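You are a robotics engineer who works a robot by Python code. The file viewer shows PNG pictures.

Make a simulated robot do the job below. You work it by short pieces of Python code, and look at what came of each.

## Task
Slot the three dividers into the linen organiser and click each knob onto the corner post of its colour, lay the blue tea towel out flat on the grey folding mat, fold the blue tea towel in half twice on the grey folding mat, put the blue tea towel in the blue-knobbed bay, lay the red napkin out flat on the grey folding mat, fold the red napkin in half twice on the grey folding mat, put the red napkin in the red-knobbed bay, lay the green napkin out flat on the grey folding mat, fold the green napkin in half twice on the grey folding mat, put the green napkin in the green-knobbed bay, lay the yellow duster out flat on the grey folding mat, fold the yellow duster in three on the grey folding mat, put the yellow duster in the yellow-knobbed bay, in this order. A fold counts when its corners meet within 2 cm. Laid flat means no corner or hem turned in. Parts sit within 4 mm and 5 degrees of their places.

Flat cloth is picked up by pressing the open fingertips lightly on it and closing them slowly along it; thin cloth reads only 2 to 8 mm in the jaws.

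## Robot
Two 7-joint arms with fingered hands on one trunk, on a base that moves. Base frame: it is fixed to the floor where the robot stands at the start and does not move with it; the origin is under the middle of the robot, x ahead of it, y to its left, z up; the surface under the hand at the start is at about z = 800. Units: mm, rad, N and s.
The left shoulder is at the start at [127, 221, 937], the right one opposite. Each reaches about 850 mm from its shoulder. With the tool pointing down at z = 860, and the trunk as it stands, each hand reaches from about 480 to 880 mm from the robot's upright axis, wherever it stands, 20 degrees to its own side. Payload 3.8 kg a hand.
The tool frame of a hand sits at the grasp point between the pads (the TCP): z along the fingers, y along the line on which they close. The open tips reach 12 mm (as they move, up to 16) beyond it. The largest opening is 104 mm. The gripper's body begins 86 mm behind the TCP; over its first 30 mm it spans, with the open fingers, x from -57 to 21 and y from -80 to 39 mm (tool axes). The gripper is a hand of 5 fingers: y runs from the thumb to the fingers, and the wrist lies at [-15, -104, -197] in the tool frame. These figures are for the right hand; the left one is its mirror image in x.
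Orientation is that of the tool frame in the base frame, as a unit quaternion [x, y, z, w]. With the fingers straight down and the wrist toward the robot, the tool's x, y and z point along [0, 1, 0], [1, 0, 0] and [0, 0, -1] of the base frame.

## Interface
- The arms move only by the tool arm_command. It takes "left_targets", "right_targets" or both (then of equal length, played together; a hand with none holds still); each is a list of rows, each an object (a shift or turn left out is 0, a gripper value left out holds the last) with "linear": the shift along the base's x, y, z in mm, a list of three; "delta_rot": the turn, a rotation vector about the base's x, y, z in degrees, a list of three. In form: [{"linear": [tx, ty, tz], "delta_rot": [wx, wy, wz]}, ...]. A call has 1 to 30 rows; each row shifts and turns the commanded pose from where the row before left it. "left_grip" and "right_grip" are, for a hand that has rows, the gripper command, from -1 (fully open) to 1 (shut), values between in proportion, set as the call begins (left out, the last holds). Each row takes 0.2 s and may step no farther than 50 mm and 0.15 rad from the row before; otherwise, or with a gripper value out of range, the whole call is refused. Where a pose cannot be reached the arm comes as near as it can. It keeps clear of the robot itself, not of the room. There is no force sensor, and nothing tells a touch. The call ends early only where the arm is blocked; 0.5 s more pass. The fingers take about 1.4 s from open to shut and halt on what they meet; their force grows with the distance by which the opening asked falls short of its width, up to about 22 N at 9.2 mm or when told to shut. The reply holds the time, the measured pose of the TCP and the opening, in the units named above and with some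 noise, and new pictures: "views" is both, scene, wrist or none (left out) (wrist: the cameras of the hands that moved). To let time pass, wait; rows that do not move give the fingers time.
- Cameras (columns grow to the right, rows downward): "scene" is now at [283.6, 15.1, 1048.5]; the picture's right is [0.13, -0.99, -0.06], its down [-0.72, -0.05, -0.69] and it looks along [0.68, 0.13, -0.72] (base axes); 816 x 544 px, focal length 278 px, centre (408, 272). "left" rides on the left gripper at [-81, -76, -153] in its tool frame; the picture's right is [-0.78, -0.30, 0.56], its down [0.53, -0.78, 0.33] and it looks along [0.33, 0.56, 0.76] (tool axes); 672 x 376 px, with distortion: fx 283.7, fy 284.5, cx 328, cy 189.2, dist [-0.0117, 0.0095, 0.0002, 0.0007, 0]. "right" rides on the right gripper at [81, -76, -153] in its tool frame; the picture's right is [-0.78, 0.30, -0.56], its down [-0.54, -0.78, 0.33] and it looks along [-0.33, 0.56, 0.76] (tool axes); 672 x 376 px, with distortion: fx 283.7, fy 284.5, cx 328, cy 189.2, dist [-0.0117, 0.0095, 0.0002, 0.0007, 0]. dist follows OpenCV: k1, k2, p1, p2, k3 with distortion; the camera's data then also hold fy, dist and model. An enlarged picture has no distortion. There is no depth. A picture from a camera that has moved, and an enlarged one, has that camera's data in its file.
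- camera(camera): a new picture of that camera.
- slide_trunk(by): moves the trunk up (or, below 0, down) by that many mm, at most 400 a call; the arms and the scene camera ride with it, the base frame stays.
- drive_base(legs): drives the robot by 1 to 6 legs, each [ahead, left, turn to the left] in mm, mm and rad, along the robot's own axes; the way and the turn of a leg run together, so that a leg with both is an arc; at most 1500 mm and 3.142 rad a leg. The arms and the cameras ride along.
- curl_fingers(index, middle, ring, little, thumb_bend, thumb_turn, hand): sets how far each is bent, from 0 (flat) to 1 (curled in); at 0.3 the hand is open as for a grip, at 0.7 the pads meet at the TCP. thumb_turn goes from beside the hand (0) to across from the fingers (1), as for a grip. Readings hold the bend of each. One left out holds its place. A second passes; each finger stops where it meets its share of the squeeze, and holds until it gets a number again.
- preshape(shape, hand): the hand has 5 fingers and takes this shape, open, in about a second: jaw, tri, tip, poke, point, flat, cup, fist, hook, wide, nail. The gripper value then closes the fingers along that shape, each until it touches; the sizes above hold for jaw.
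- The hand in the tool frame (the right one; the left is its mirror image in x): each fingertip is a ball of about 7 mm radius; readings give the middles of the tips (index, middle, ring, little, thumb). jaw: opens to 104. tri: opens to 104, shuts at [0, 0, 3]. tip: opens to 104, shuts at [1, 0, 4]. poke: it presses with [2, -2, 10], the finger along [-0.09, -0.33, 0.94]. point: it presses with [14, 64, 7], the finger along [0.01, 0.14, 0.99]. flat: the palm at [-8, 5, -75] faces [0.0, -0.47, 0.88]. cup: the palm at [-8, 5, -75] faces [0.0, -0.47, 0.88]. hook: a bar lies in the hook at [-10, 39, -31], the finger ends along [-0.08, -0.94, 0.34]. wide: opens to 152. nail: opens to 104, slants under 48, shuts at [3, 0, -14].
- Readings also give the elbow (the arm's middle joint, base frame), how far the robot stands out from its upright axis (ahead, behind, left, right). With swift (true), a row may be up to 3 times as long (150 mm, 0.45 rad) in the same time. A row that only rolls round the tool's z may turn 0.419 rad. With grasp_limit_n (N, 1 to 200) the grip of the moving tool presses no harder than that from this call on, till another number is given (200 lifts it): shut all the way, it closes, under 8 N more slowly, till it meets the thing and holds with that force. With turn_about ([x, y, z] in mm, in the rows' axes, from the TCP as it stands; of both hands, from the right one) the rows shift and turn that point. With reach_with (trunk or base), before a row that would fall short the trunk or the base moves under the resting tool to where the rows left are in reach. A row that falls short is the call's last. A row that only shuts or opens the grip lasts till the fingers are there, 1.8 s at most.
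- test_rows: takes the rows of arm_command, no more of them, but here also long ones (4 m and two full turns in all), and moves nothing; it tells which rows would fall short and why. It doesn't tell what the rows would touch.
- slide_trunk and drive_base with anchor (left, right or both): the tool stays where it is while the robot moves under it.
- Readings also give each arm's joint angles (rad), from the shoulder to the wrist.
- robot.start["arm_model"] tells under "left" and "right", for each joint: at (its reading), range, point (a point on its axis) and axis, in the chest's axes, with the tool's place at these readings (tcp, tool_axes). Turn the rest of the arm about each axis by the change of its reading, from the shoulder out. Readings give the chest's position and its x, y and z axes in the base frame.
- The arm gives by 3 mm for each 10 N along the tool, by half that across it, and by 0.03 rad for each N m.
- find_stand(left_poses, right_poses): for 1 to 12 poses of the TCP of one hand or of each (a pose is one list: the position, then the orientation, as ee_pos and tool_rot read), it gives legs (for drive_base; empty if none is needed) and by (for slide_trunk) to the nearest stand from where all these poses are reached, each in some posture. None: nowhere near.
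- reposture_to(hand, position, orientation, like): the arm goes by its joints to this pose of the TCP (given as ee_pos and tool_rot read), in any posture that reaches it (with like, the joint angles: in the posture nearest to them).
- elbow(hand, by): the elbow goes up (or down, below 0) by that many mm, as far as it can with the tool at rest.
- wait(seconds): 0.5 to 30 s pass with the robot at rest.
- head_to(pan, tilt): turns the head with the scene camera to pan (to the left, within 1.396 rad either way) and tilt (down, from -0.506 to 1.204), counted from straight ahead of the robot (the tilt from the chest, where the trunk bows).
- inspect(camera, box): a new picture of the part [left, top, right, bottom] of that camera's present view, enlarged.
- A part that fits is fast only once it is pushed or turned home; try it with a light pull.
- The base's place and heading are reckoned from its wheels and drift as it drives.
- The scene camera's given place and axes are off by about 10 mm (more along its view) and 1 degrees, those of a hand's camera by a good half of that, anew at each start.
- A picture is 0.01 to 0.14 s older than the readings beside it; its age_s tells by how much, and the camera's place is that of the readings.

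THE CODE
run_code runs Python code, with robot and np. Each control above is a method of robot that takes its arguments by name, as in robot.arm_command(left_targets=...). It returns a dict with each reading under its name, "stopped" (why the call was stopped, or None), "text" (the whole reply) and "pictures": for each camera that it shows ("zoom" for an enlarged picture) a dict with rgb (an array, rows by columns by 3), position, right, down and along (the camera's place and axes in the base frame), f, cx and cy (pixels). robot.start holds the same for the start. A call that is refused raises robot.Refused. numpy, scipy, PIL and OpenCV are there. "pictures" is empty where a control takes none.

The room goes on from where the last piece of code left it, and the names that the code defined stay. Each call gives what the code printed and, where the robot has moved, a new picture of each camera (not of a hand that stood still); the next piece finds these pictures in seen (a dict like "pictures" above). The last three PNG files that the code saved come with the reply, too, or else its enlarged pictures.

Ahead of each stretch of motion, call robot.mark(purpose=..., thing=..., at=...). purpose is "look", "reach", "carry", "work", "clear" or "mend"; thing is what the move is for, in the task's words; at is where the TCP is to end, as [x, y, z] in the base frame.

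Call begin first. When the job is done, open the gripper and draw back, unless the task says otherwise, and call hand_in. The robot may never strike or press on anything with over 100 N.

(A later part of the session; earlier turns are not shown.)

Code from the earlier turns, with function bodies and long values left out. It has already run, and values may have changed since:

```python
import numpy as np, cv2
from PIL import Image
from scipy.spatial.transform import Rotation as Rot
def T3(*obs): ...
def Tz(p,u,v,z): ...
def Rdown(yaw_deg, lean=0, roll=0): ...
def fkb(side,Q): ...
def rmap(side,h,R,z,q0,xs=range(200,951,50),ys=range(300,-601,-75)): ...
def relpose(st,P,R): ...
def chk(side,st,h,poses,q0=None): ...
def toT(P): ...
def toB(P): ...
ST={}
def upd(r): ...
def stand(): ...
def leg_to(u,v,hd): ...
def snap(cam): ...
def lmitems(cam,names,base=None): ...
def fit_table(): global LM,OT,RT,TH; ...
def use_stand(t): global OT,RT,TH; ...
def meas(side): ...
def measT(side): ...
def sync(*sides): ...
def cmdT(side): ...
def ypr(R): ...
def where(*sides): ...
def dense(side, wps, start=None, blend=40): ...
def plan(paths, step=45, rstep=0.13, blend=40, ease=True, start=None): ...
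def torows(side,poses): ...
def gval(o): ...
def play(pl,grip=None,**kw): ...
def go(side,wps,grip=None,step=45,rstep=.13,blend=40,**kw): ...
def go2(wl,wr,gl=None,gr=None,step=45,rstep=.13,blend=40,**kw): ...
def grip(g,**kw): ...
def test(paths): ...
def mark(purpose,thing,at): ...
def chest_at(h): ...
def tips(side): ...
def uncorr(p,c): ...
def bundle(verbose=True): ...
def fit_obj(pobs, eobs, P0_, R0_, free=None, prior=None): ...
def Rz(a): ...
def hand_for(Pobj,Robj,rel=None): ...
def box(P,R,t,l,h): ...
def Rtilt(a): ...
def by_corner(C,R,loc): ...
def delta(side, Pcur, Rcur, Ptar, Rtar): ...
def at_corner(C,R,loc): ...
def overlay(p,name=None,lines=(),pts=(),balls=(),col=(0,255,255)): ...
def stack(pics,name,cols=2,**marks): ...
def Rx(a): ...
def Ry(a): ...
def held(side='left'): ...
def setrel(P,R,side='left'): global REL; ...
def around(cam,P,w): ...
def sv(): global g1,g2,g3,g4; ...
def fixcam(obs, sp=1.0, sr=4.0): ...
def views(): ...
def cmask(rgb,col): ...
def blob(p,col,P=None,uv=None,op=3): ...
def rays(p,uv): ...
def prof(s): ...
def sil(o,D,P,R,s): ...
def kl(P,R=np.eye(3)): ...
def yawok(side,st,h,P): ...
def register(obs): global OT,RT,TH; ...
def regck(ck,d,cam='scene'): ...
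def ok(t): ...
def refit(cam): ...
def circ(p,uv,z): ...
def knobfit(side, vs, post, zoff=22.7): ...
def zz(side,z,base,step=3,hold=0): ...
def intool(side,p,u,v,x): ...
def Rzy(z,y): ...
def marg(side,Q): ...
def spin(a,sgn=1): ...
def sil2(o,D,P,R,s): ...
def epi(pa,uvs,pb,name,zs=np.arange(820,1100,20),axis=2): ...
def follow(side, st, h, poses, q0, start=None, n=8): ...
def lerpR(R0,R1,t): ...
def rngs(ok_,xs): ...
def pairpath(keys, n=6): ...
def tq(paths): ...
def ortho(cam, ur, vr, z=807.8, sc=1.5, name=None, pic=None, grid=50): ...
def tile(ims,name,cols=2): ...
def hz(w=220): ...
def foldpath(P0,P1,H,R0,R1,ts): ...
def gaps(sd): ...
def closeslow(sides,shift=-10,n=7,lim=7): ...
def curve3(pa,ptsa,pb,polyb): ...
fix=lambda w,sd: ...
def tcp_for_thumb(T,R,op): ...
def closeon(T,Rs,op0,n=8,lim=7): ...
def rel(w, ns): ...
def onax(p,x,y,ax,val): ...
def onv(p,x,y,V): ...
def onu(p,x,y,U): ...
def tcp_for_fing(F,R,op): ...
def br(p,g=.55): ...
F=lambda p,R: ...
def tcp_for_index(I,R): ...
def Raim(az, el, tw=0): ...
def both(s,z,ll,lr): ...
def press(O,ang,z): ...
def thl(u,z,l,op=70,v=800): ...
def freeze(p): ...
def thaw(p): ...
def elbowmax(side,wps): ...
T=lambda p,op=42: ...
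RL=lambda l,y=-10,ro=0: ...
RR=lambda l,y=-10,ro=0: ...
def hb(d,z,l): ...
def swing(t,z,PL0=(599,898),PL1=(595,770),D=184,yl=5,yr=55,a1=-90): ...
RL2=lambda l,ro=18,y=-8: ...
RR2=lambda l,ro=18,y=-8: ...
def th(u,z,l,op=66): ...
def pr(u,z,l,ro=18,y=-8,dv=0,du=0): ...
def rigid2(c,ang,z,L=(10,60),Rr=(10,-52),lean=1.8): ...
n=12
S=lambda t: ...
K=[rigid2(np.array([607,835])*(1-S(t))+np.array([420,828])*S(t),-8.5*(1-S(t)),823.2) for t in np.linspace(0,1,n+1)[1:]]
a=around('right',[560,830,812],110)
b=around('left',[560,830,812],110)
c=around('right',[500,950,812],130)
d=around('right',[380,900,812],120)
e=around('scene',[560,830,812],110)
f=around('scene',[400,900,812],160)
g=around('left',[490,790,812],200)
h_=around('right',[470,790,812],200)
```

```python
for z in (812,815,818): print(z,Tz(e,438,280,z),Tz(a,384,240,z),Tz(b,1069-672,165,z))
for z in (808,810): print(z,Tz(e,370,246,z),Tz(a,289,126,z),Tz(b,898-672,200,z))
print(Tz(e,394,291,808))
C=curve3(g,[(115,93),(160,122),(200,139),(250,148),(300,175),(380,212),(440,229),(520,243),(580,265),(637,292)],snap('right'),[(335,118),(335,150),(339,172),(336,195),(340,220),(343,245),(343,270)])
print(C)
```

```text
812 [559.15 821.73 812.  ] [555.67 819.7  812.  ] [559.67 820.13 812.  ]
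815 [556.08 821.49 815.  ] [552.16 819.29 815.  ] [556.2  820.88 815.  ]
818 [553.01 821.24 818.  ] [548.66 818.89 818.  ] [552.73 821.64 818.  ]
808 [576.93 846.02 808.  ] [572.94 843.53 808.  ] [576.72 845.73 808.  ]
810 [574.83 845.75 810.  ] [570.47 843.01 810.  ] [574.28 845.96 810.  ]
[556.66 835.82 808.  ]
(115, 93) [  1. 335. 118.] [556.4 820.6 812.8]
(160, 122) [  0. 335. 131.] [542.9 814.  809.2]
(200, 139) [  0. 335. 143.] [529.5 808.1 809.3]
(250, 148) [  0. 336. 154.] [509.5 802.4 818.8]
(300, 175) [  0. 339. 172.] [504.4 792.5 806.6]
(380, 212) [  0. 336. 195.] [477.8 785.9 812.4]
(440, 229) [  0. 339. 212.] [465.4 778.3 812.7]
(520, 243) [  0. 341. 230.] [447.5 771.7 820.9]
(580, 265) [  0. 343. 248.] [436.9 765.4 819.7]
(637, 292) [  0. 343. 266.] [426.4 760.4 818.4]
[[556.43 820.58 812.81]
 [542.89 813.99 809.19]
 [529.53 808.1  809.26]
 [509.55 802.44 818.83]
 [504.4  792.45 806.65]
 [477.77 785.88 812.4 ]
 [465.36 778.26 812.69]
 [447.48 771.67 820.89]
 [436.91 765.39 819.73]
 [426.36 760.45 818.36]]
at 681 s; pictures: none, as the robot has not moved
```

```python
eu=np.array([np.cos(np.radians(26)),np.sin(np.radians(26)),0]);ev=np.array([-eu[1],eu[0],0])
Cn=np.array([556,821,0.])
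F0=Cn-8*eu+4.5*ev;op=34
Pm=F0-(op/2+7)*eu;Pm[2]=846
Pl,Rl=cmdT('left');Tl=Pl+Rl@np.array([0,-52.5,2.5])
Rl2=Rdown(-8,10,-18);Pl2=Tl+[0,0,-2]-Rl2@np.array([0,-52.5,2.5])
Pr,Rr=cmdT('right')
wl=[((Pl+Pl2)/2,lerpR(Rl,Rl2,.5)),(Pl2,Rl2)];wr=[(Pr+[0,-3,22],Rr),(Pm,Rdown(26,0,14))]
print(tq({'left':wl,'right':wr}),Pl2,Pm)
mark('mend','red napkin',Pm)
r=go2(wl,wr,step=25,blend=15)
r=upd(robot.preshape(shape='tip',hand='right'))
print(np.round((np.array(ST['right_fingertips'])-ST['right_ee_pos'])@Rot.from_quat(ST['right_tool_rot']).as_matrix(),1))
stack([around('left',[535,812,815],200),around('right',[535,812,815],200)],'h.png')
```

```text
every row is in reach [428.9  888.15 828.63] [525.27 811.02 846.  ]
[[-652.6 -821.   706.4]
 [-722.3 -839.7  737.8]
 [-725.5 -856.3  746.9]
 [-727.4 -867.   753.1]
 [-765.8 -839.   678.1]]
at 683 s; pictures: scene, right, left, h.png
```

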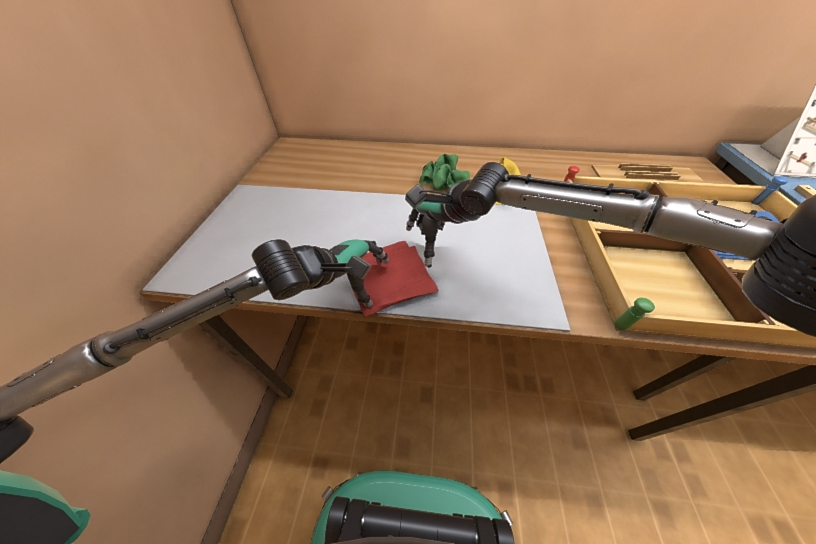

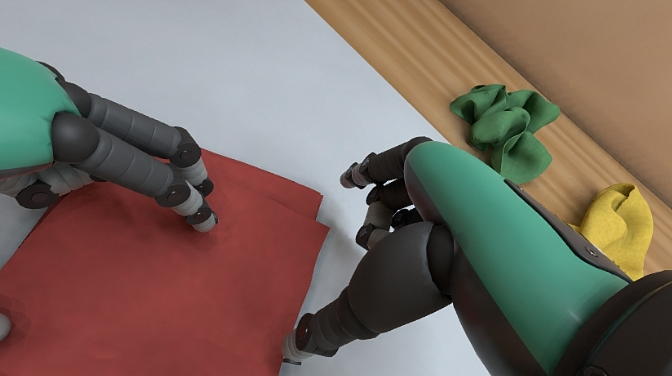

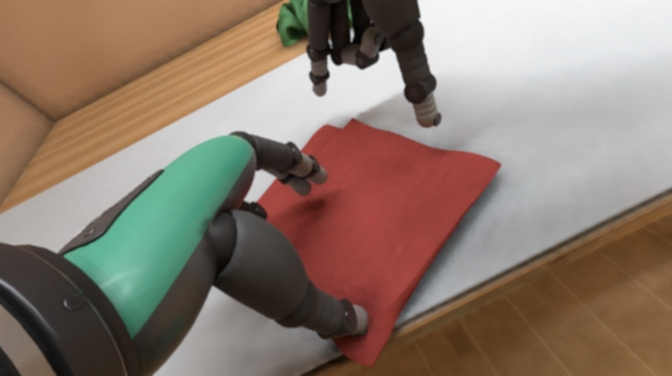

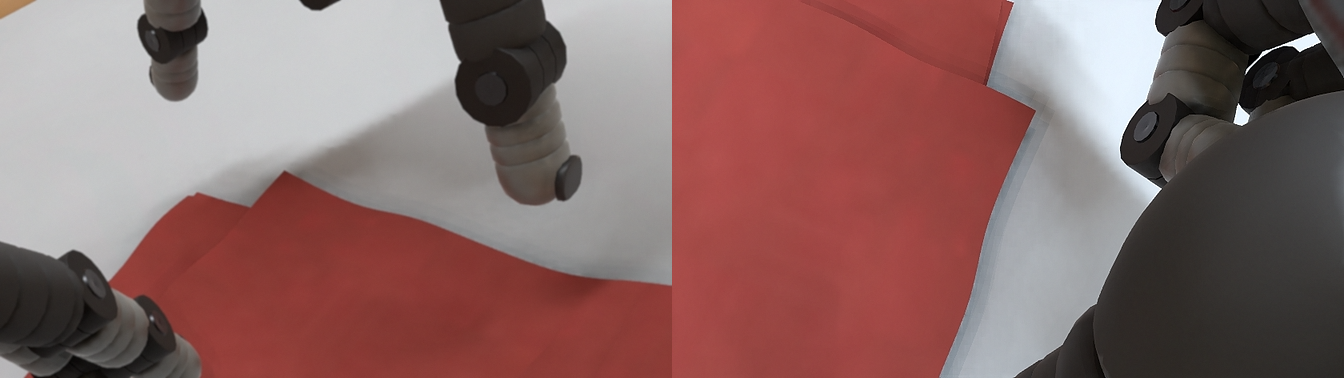

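```python
Rp=Rdown(26,0,14)
r=play({'right':[(np.array([Pm[0],Pm[1],z]),Rp) for z in (842,838,834,831,830,830)]},{'right':34})
print(np.round(ST['right_fingertips'],1)[[0,4]],toT(tips('right'))[[0,4]])
g=around('left',[535,812,815],130);h_=around('right',[535,812,815],130);e=around('scene',[535,812,815],130)
stack([g,h_],'h.png');stack([e],'s.png',cols=1)
```

```text
[[  1.4  20.    3.3]
 [  0.4 -22.3   2.3]] [[540.74 823.24 828.14]
 [503.27 803.59 828.88]]
at 685 s; pictures: scene, right, h.png, s.png
```

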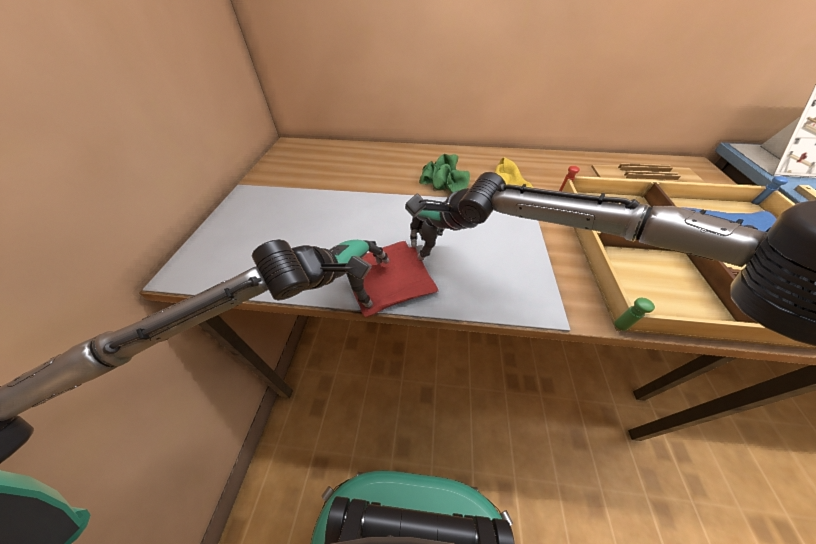

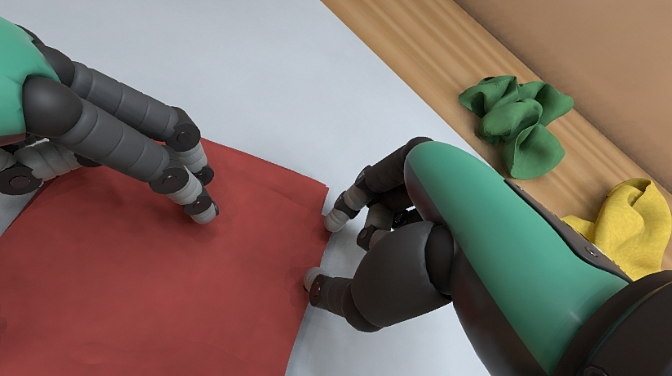

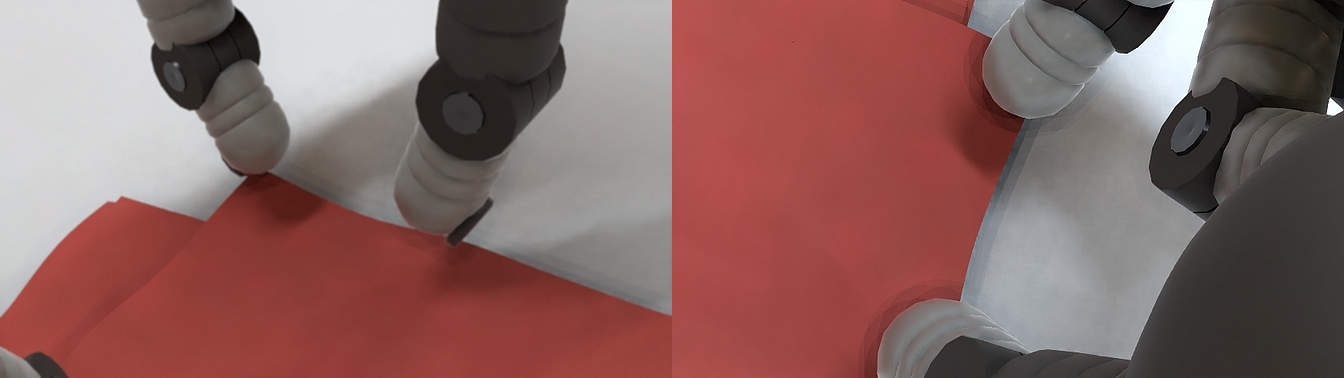

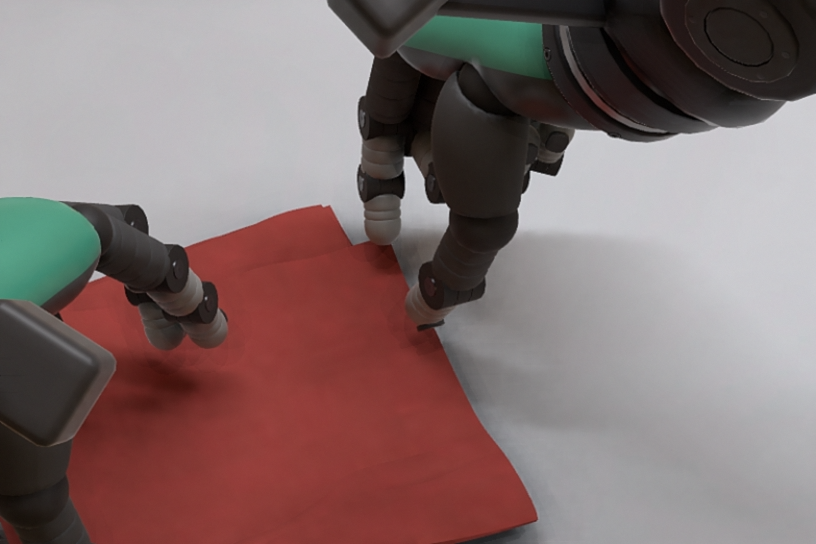

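```python
loc=lambda P:np.round([(P-Cn)@eu,(P-Cn)@ev,P[2]],1)
X,er=T3((g,253,138),(h_,1033-672,70),(e,382,227));print(X,er,loc(X))
print('scene only',loc(Tz(e,382,227,828)))
print('edge',[loc(Tz(e,*p,814)) for p in [(393,247),(408,285),(437,333)]])
print('stack edge',[loc(Tz(e,*p,808)) for p in [(330,206),(352,244)]])
print('right cam: edge',[loc(Tz(h_,*p,812)) for p in [(1024-672,120),(985-672,220),(961-672,298)]],'stack',loc(Tz(h_,967-672,25,806)), 'finger',loc(Tz(h_,1033-672,70,826)))
print(loc(toT(tips('right'))[0]),loc(toT(tips('right'))[4]))
```

```text
[541.71 822.78 830.57] [0.6, 0.6, 1.0] [-12.1   7.9 830.6]
scene only [ -8.2   6.9 828. ]
edge [array([ -6.1,   1.6, 814. ]), array([-26.6,   3.4, 814. ]), array([-52.5,   2.2, 814. ])]
stack edge [array([ 29. ,  14.4, 808. ]), array([  6.4,  13.5, 808. ])]
right cam: edge [array([-10.4,   1.8, 812. ]), array([-26.9,   2.8, 812. ]), array([-38.4,   2.7, 812. ])] stack [  3.2  13.3 806. ] finger [-10.1   6.3 826. ]
[-12.7   8.7 828.1] [-55.    7.5 828.9]
at 685 s; pictures: none, as the robot has not moved
```

```python
Rp=Rdown(26,-4.5,14)
P1=np.array([Pm[0],Pm[1],816.])-2*ev+2*eu
mark('mend','red napkin',P1)
P0=cmdT('right')[0]
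r=play({'right':[(np.array([P1[0],P1[1],824]),Rp),(np.array([P1[0],P1[1],818.5]),Rp),(P1,Rp)]})
print(loc(toT(tips('right'))[0]),loc(toT(tips('right'))[4]))
g=around('left',[535,812,812],130);h_=around('right',[535,812,812],130)
P2=P1-12*eu+[0,0,-0.8]
r=play({'right':[(P1+(P2-P1)*min(1,(i+1)/5),Rp) for i in range(9)]},{'right':0},grasp_limit_n=7)
print(np.round(ST['right_fingertips'],1)[[0,4]],gaps('right'))
g2=around('left',[525,812,812],130);h2=around('right',[525,812,812],130)
stack([g,h_,g2,h2],'h.png')
```

```text
[ -5.5   4.7 815.1] [-53.9   4.3 820.6]
[[ 2.3  4.6  4.9]
 [-1.5 -3.3  3.4]] [ 8.9 54.1]
at 689 s; pictures: scene, right, left, h.png
```

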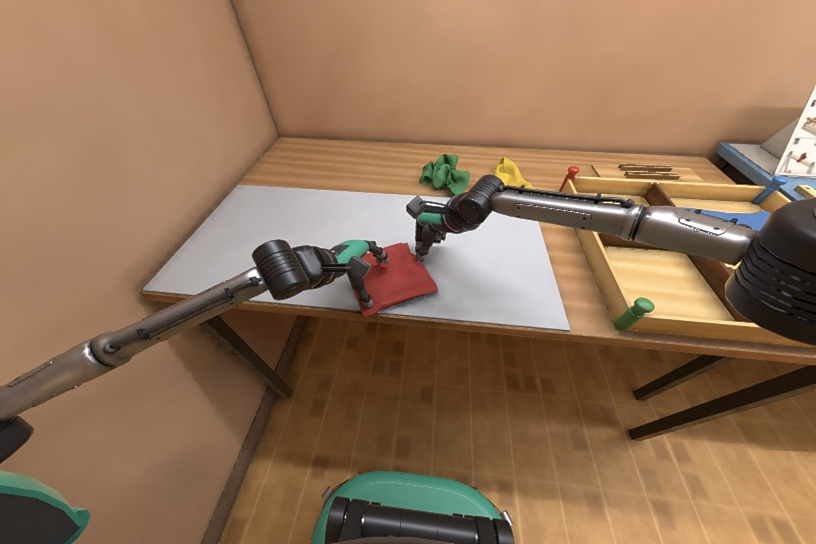

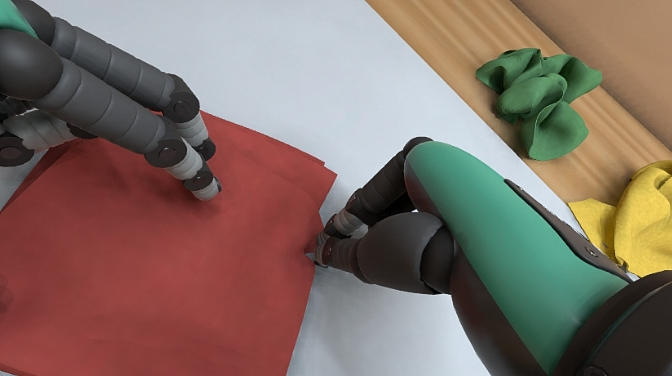

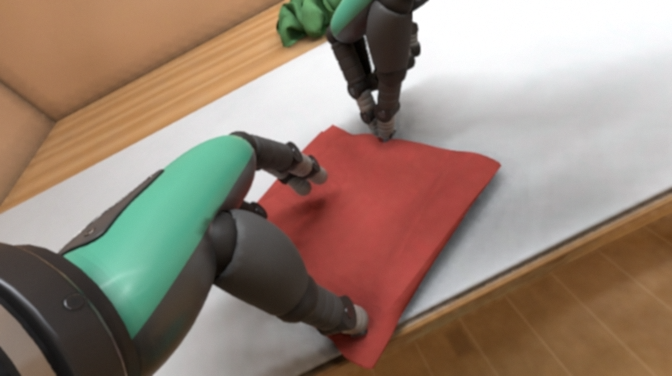

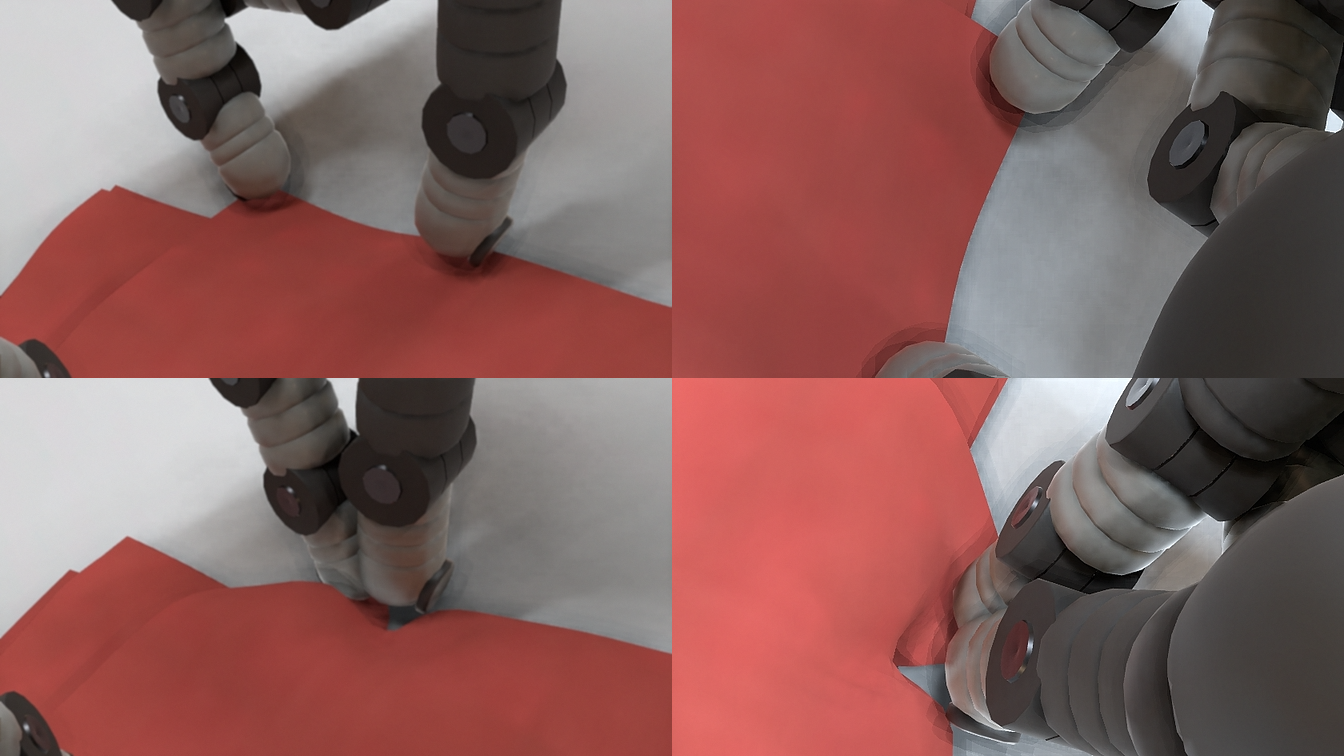

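```python
g=around('left',[550,830,812],90);h_=around('right',[550,830,812],90);e=around('scene',[535,820,812],110)
g3=around('left',[440,770,812],110);h3=around('right',[480,930,812],150)
stack([g,h_,g3,h3],'h.png');stack([e],'s.png',cols=1)
im=Image.open('h.png');arr=np.array(im).astype(float)
ortho('scene',(330,600),(720,1000),name='o.png',sc=2.4,z=810)
```

```text
at 695 s; pictures: h.png, s.png, o.png
```

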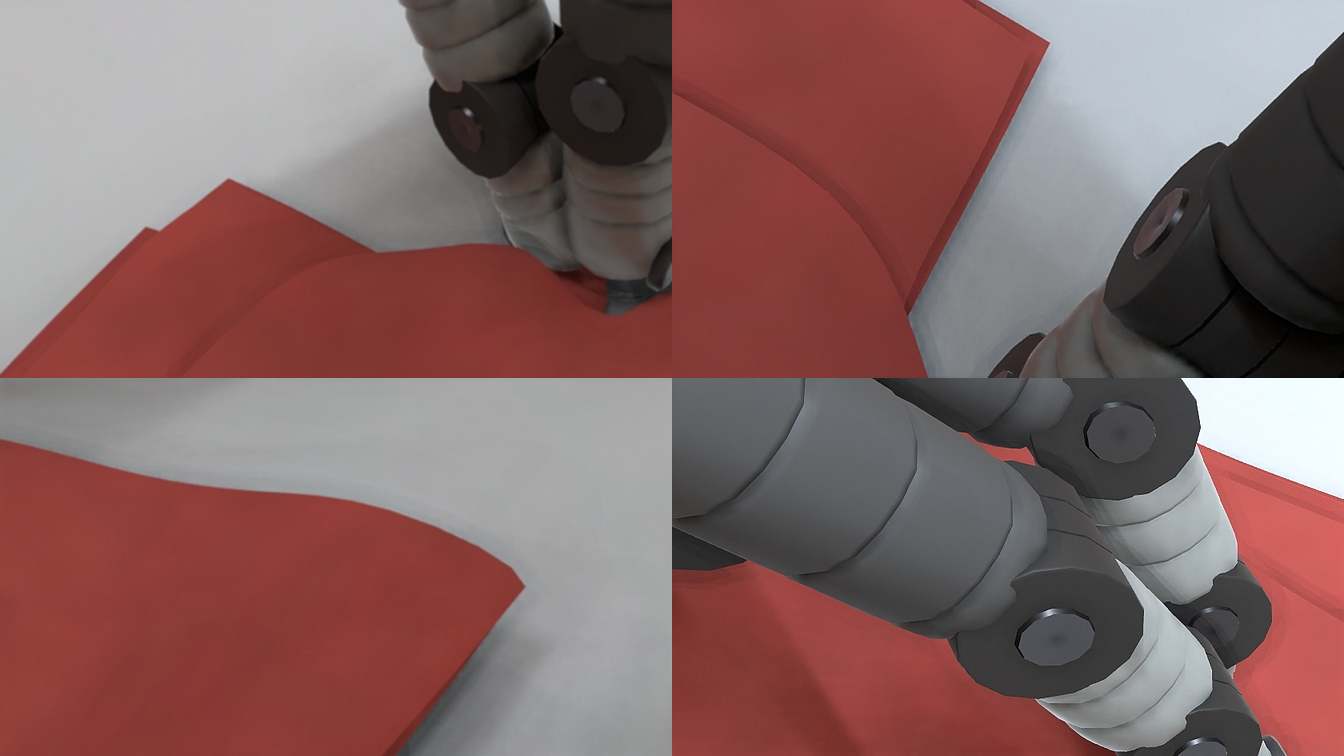

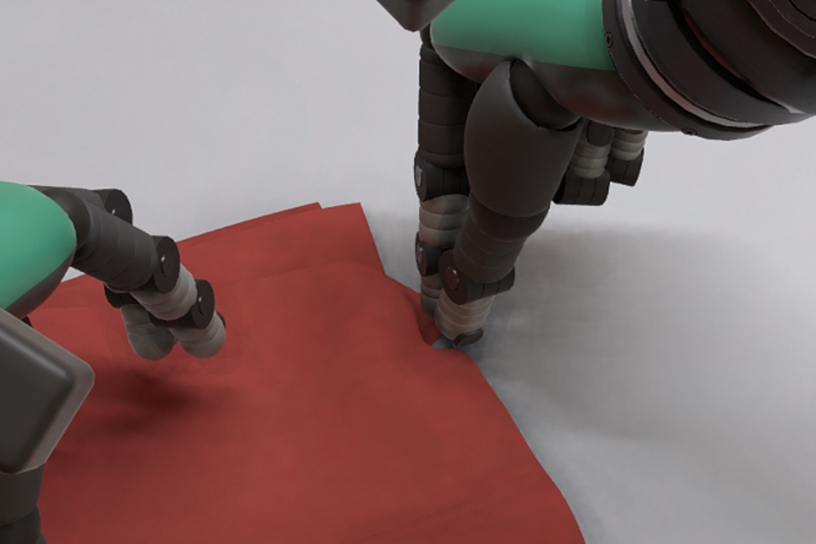

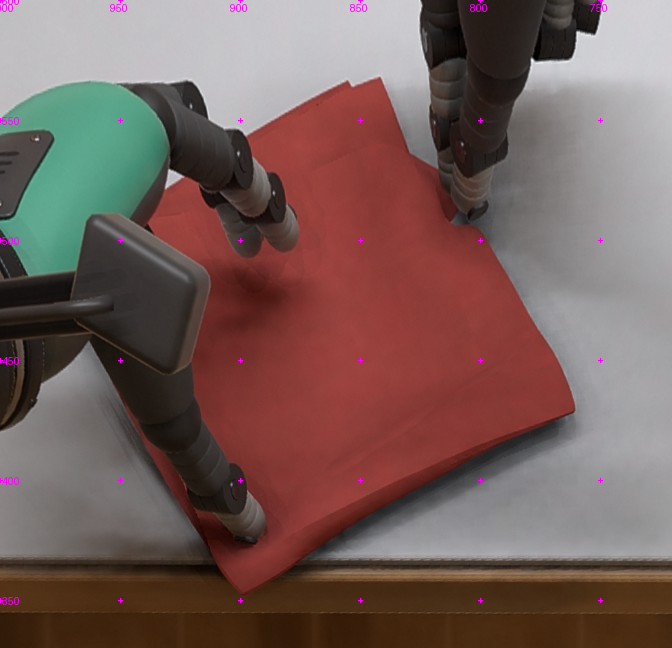

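```python
def tcp_idx(F,R,y): return np.array(F,float)-R@np.array([1.5,y,3.8])
P0,R0=cmdT('right');Fi=P0+R0@np.array([1.5,4.6,3.8]);print(loc(Fi),loc(toT(tips('right'))[0]))
R1=Rdown(26,-16,14)
pl=[]
for i,(du,dv,t,y) in enumerate([(3,0,.3,8),(9,0,.6,13),(16,0,1,18),(23,0,1,20),(29,.5,1,20),(34,1,1,20),(38,1.5,1,20),(40,2,1,20)]):
    R=lerpR(R0,R1,t);pl.append((tcp_idx(Fi+du*eu+dv*ev+[0,0,.3],R,y),R))
mark('mend','red napkin',pl[-1][0])
r=play({'right':pl},{'right':34},grasp_limit_n=200)
print(loc(toT(tips('right'))[0]),loc(toT(tips('right'))[4]))
g=around('left',[550,830,812],130);h_=around('right',[550,830,812],130)
stack([g,h_],'h.png')
ortho('scene',(330,600),(720,1000),name='o.png',sc=2.4,z=810)
```

```text
[-37.7   4.9 811.5] [-37.2   6.  814.3]
[  5.6   6.1 815.5] [-41.5   5.8 829.3]
at 697 s; pictures: scene, right, h.png, o.png
```

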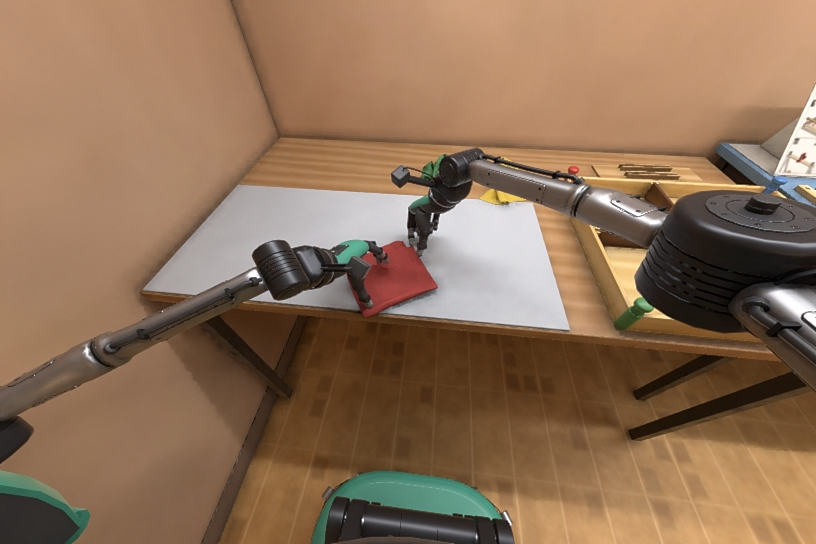

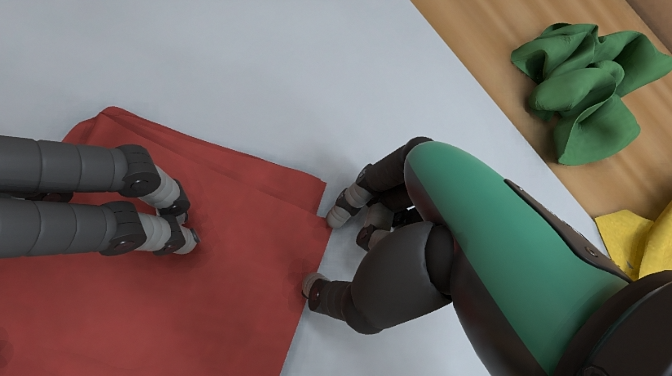

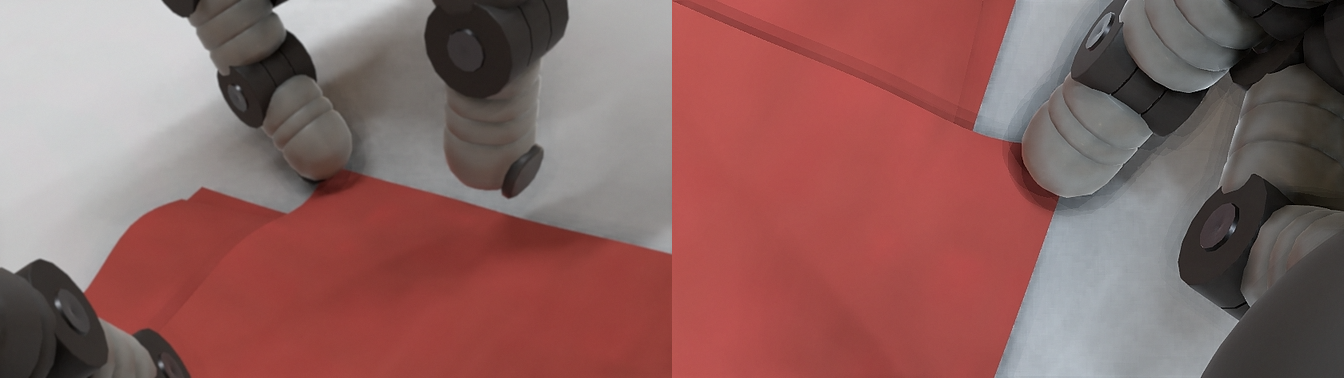

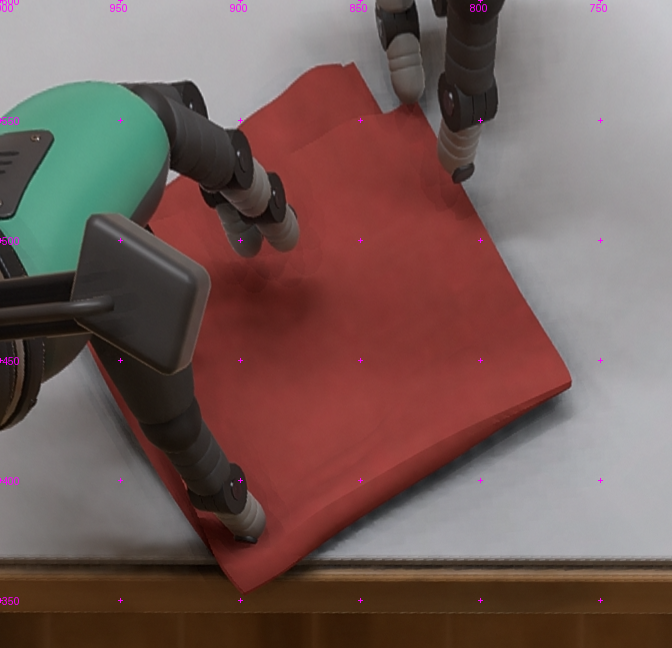

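```python
g=around('right',[560,845,810],70);h_=around('right',[535,895,810],80);g3=around('right',[505,955,812],80);h3=around('left',[565,845,810],60)
def enh(p,k=3.0):
    q=dict(p);x=p['rgb'].astype(float);m=(x[...,0]>x[...,1]*1.5);mu=x[m].mean(0);y=x.copy();y[m]=np.clip((x[m]-mu)*k+mu,0,255);q['rgb']=y.astype(np.uint8);return q
stack([enh(g),enh(h_),enh(g3),enh(h3)],'h.png')
e=around('scene',[550,850,812],110);stack([enh(e)],'s.png',cols=1)
```

```text
at 697 s; pictures: h.png, s.png
```

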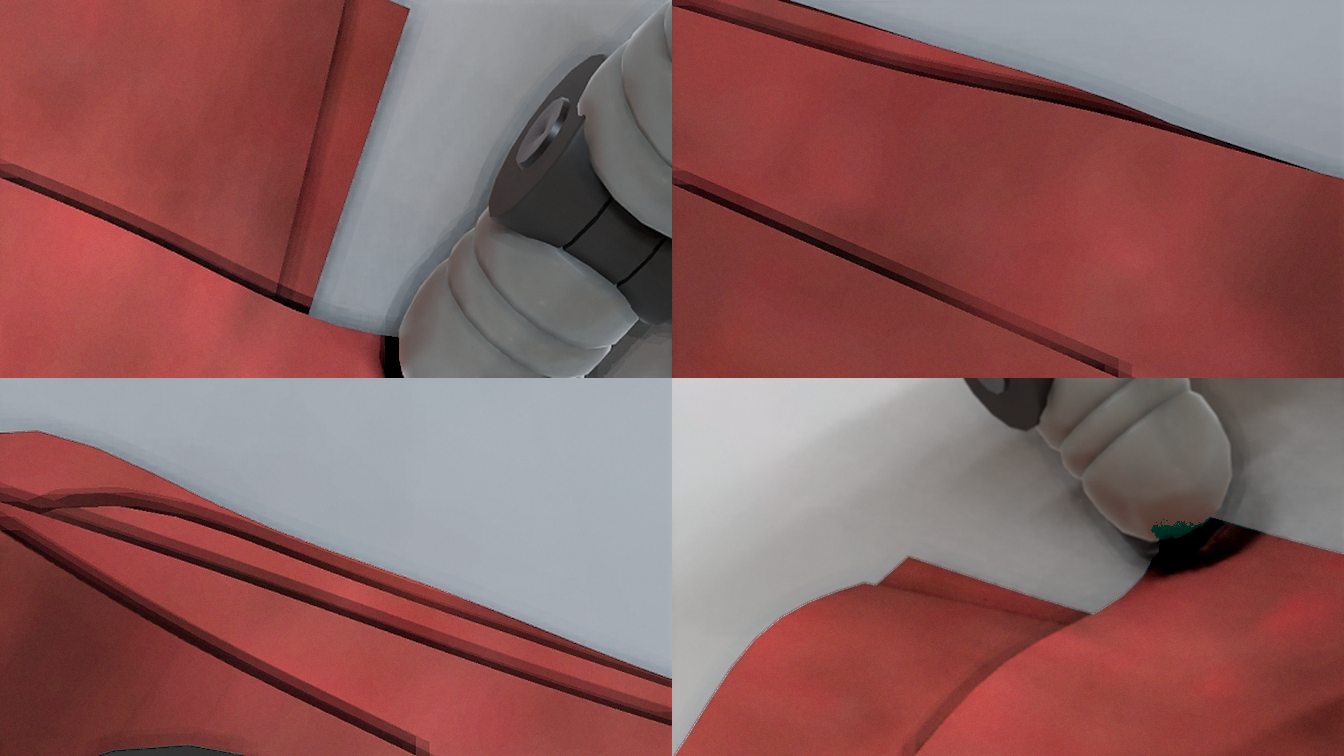

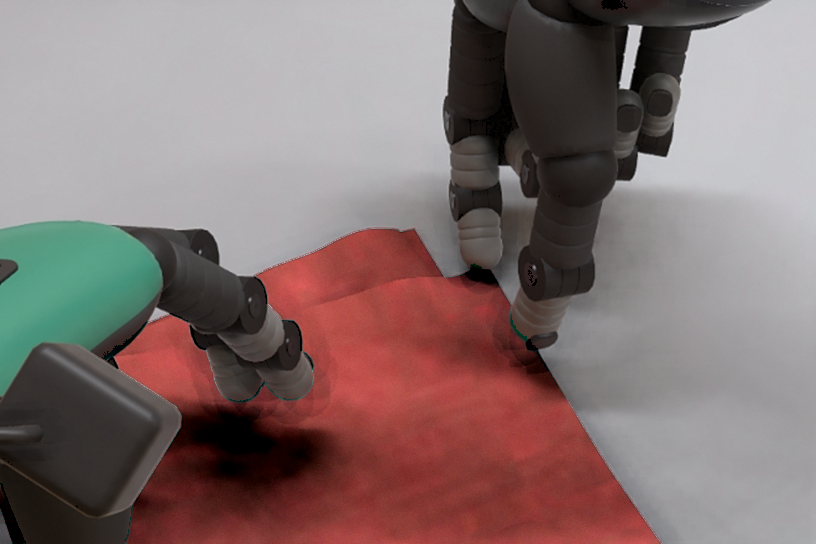

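```python
print(np.round(ST['left_fingertips'],1)[[0,1,4]])
ti=np.array(ST['left_fingertips'][0])
RLp=Rdown(-30,-9,0)
I0=np.array([560.3,866,815.])
Pp=I0-RLp@ti
P0,R0=cmdT('left')
wl=[(P0+[2,0,16],lerpR(R0,RLp,.15)),(Pp+[-10,0,26],RLp),(Pp+[0,0,14],RLp)]
t=tq({'left':wl+[(Pp,RLp)]});print(t,Pp)
if t.startswith('every'):
    mark('mend','red napkin',Pp)
    r=go('left',wl,step=22,blend=12)
    print(toT(tips('left'))[[0,1,4]])
    stack([enh(around('left',[560,850,812],130),2),enh(around('right',[560,850,812],130),2)],'h.png')
    e=around('scene',[550,850,812],110);stack([enh(e,2)],'s.png',cols=1)
```

```text
[[ -8.3  51.5   4.1]
 [  7.9  52.3   3.6]
 [ -0.1 -52.8   2.9]]
every row is in reach [520.95 898.3  827.11]
[[560.44 871.17 830.36]
 [568.65 885.16 830.79]
 [472.86 925.6  848.1 ]]
at 699 s; pictures: scene, left, h.png, s.png
```

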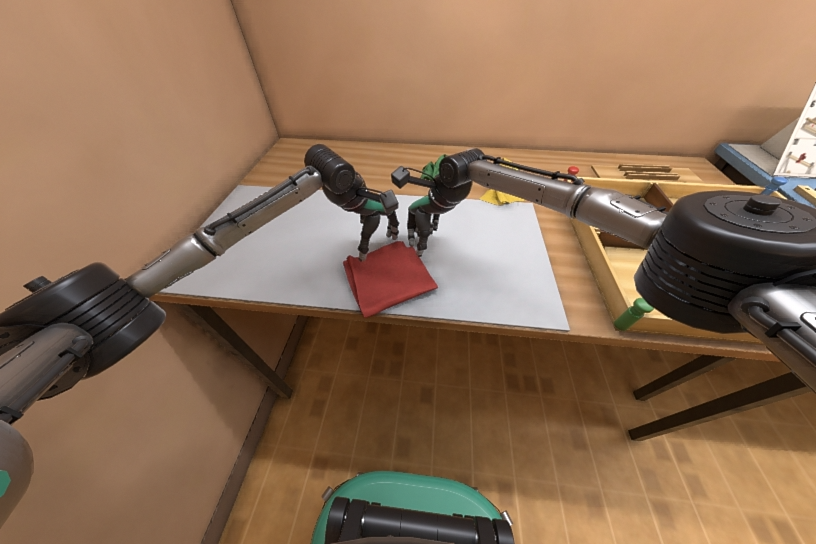

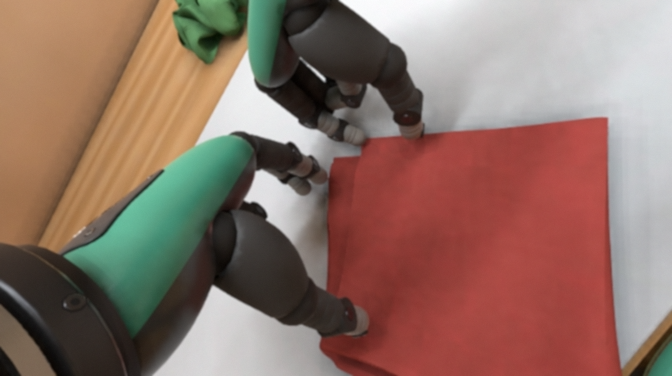

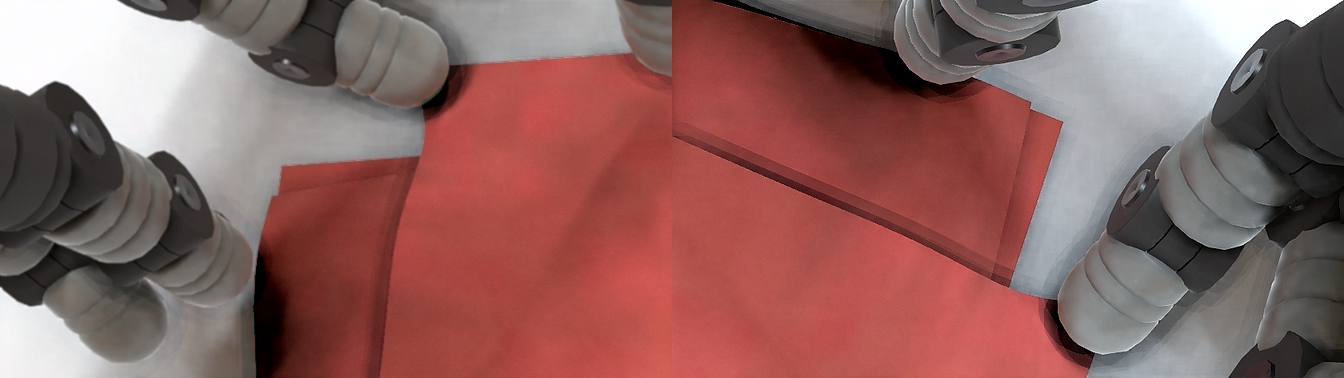

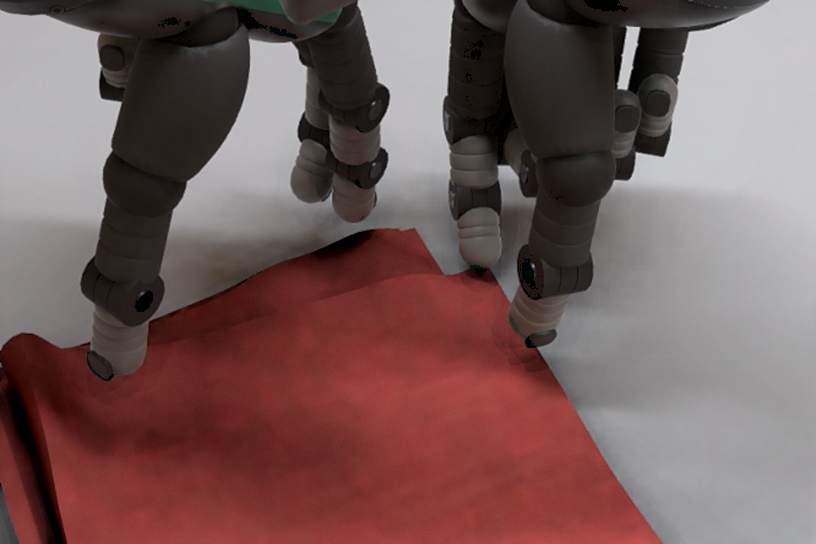

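```python
g=around('left',[560,850,812],130);h_=around('right',[560,850,812],130)
print(T3((g,208,262),(h_,945-672,42),(e,355,198)),Tz(e,355,198,831),Tz(g,208,262,831),Tz(h_,945-672,42,831))
print('corner3',Tz(e,414,229,808.5),Tz(g,281,166,808.5),Tz(h_,1062-672,122,808.5))
print('corner2',Tz(e,400,230,811),Tz(g,272,196,811),Tz(h_,1030-672,101,811))
print('far edge',Tz(g,256,280,811),Tz(g,256,376,811),Tz(h_,890-672,48,811),Tz(e,345,237,813),Tz(e,262,272,811))
print('top edge',Tz(g,420,150,811),Tz(g,385,300,815),Tz(e,420,274,816))
print(measT('left')[0],cmdT('left')[0])
ortho('scene',(330,600),(740,1020),name='o.png',sc=2.4,z=810)
```

```text
(array([558.02, 868.91, 835.85]), [0.7, 0.3, 0.6]) [563.69 870.4  831.  ] [560.82 869.   831.  ] [560.05 869.43 831.  ]
corner3 [575.07 853.21 808.5 ] [574.37 851.32 808.5 ] [574.02 852.85 808.5 ]
corner2 [571.49 857.37 811.  ] [571.03 856.22 811.  ] [571.35 857.96 811.  ]
far edge [565.08 869.09 811.  ] [555.44 881.79 811.  ] [560.36 875.89 811.  ] [564.21 874.53 813.  ] [547.28 899.29 811.  ]
top edge [551.66 837.87 811.  ] [540.62 860.1  815.  ] [546.67 847.65 816.  ]
[519.64 901.55 842.6 ] [520.95 898.3  841.11]
at 699 s; pictures: o.png
```

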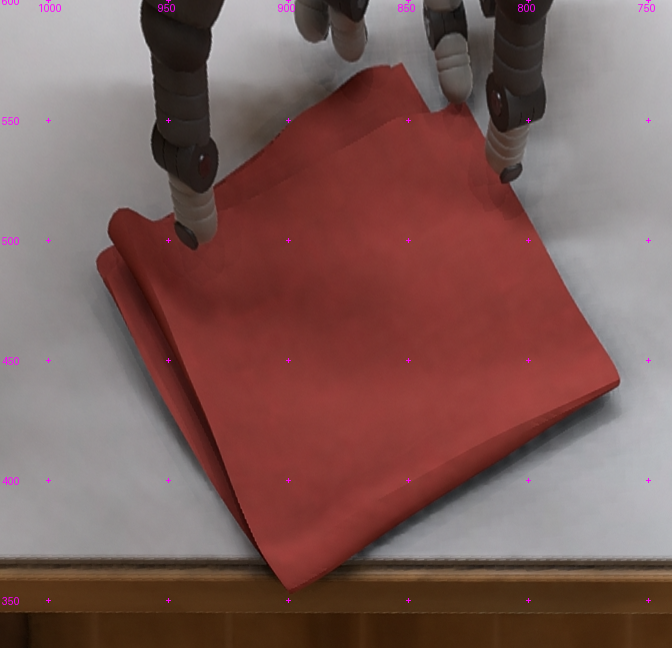

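```python
Pp2=cmdT('left')[0]+[-1,-2,-15.5]
r=play({'left':[(Pp2+[0,0,5],RLp),(Pp2,RLp)]})
e1=np.array([np.cos(np.radians(32)),np.sin(np.radians(32)),0]);e2=np.array([-e1[1],e1[0],0])
P0,R0=cmdT('right')
mark('mend','red napkin',P0+17*e1+4*e2)
r=play({'right':[(P0+t*(17*e1+4*e2),R0) for t in (.25,.5,.75,1)]})
print(toT(tips('left'))[[0,1]],toT(tips('right'))[0])
g=around('left',[560,850,812],130);h_=around('right',[560,850,812],130)
stack([enh(g,2),enh(h_,2)],'h.png')
im,raw,_=ortho('scene',(330,600),(740,1020),name='o.png',sc=2.4,z=810)
```

```text
[[559.33 866.05 815.14]
 [567.56 881.05 815.39]] [570.75 840.88 813.06]
at 702 s; pictures: scene, right, left, h.png, o.png
```

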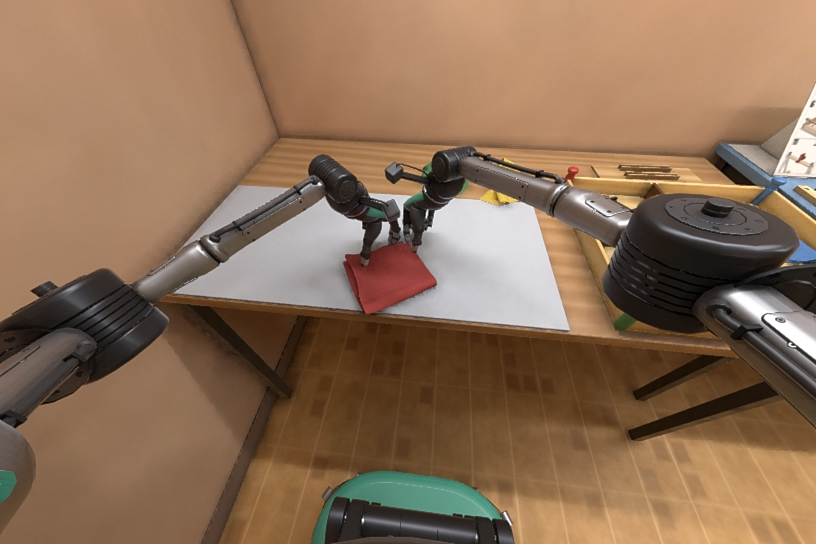

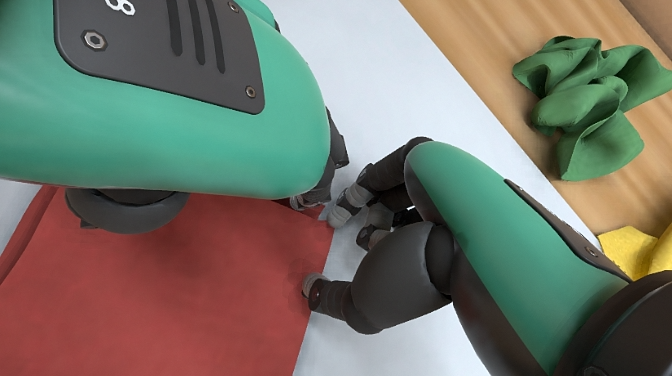

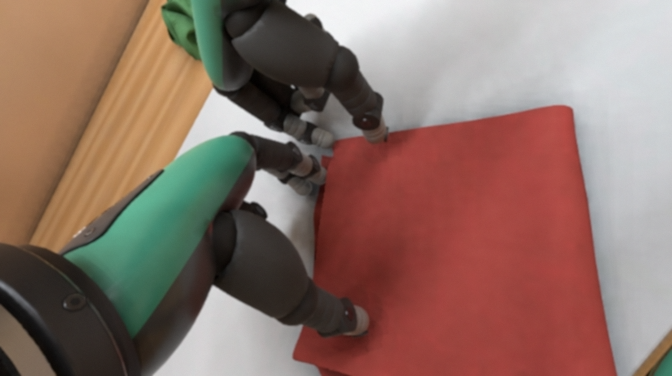

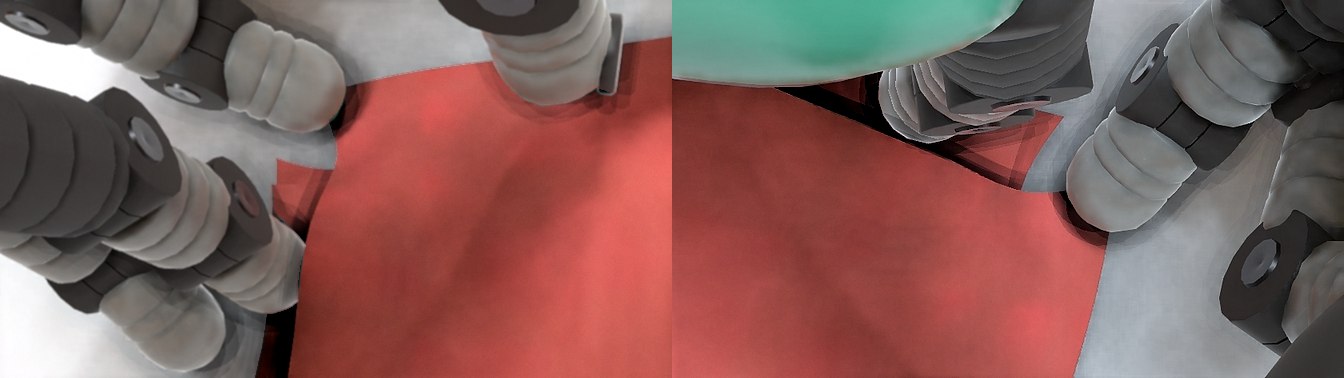

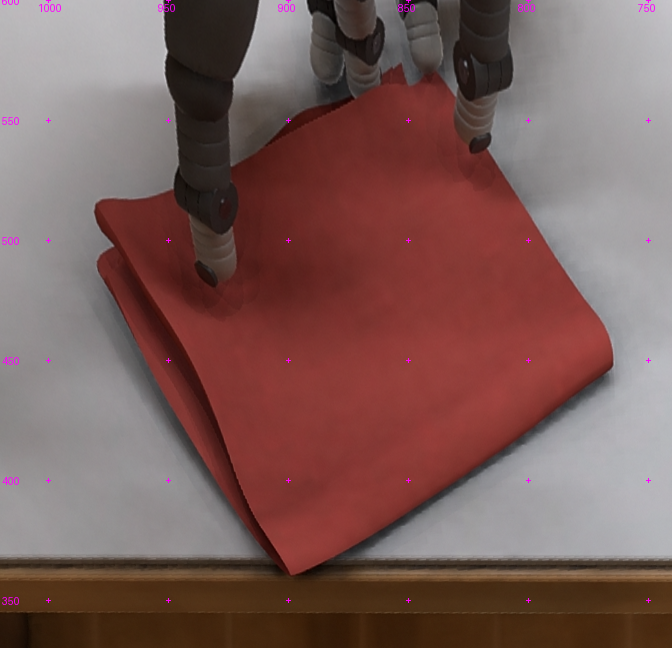

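```python
P0,R0=cmdT('left')
mark('mend','red napkin',P0+[-5,25,35])
r=play({'left':[(P0+[1,1,6],R0),(P0+[2,6,18],R0),(P0+[-2,22,34],R0)]})
g=around('left',[560,850,812],130);h_=around('right',[560,850,812],130);g3=around('right',[505,955,812],130);h3=around('left',[450,770,812],130)
stack([enh(g,2),enh(h_,2),enh(g3,2),enh(h3,2)],'h.png')
im,raw,_=ortho('scene',(330,600),(740,1020),name='o.png',sc=2.4,z=810)
```

```text
at 703 s; pictures: scene, left, h.png, o.png
```

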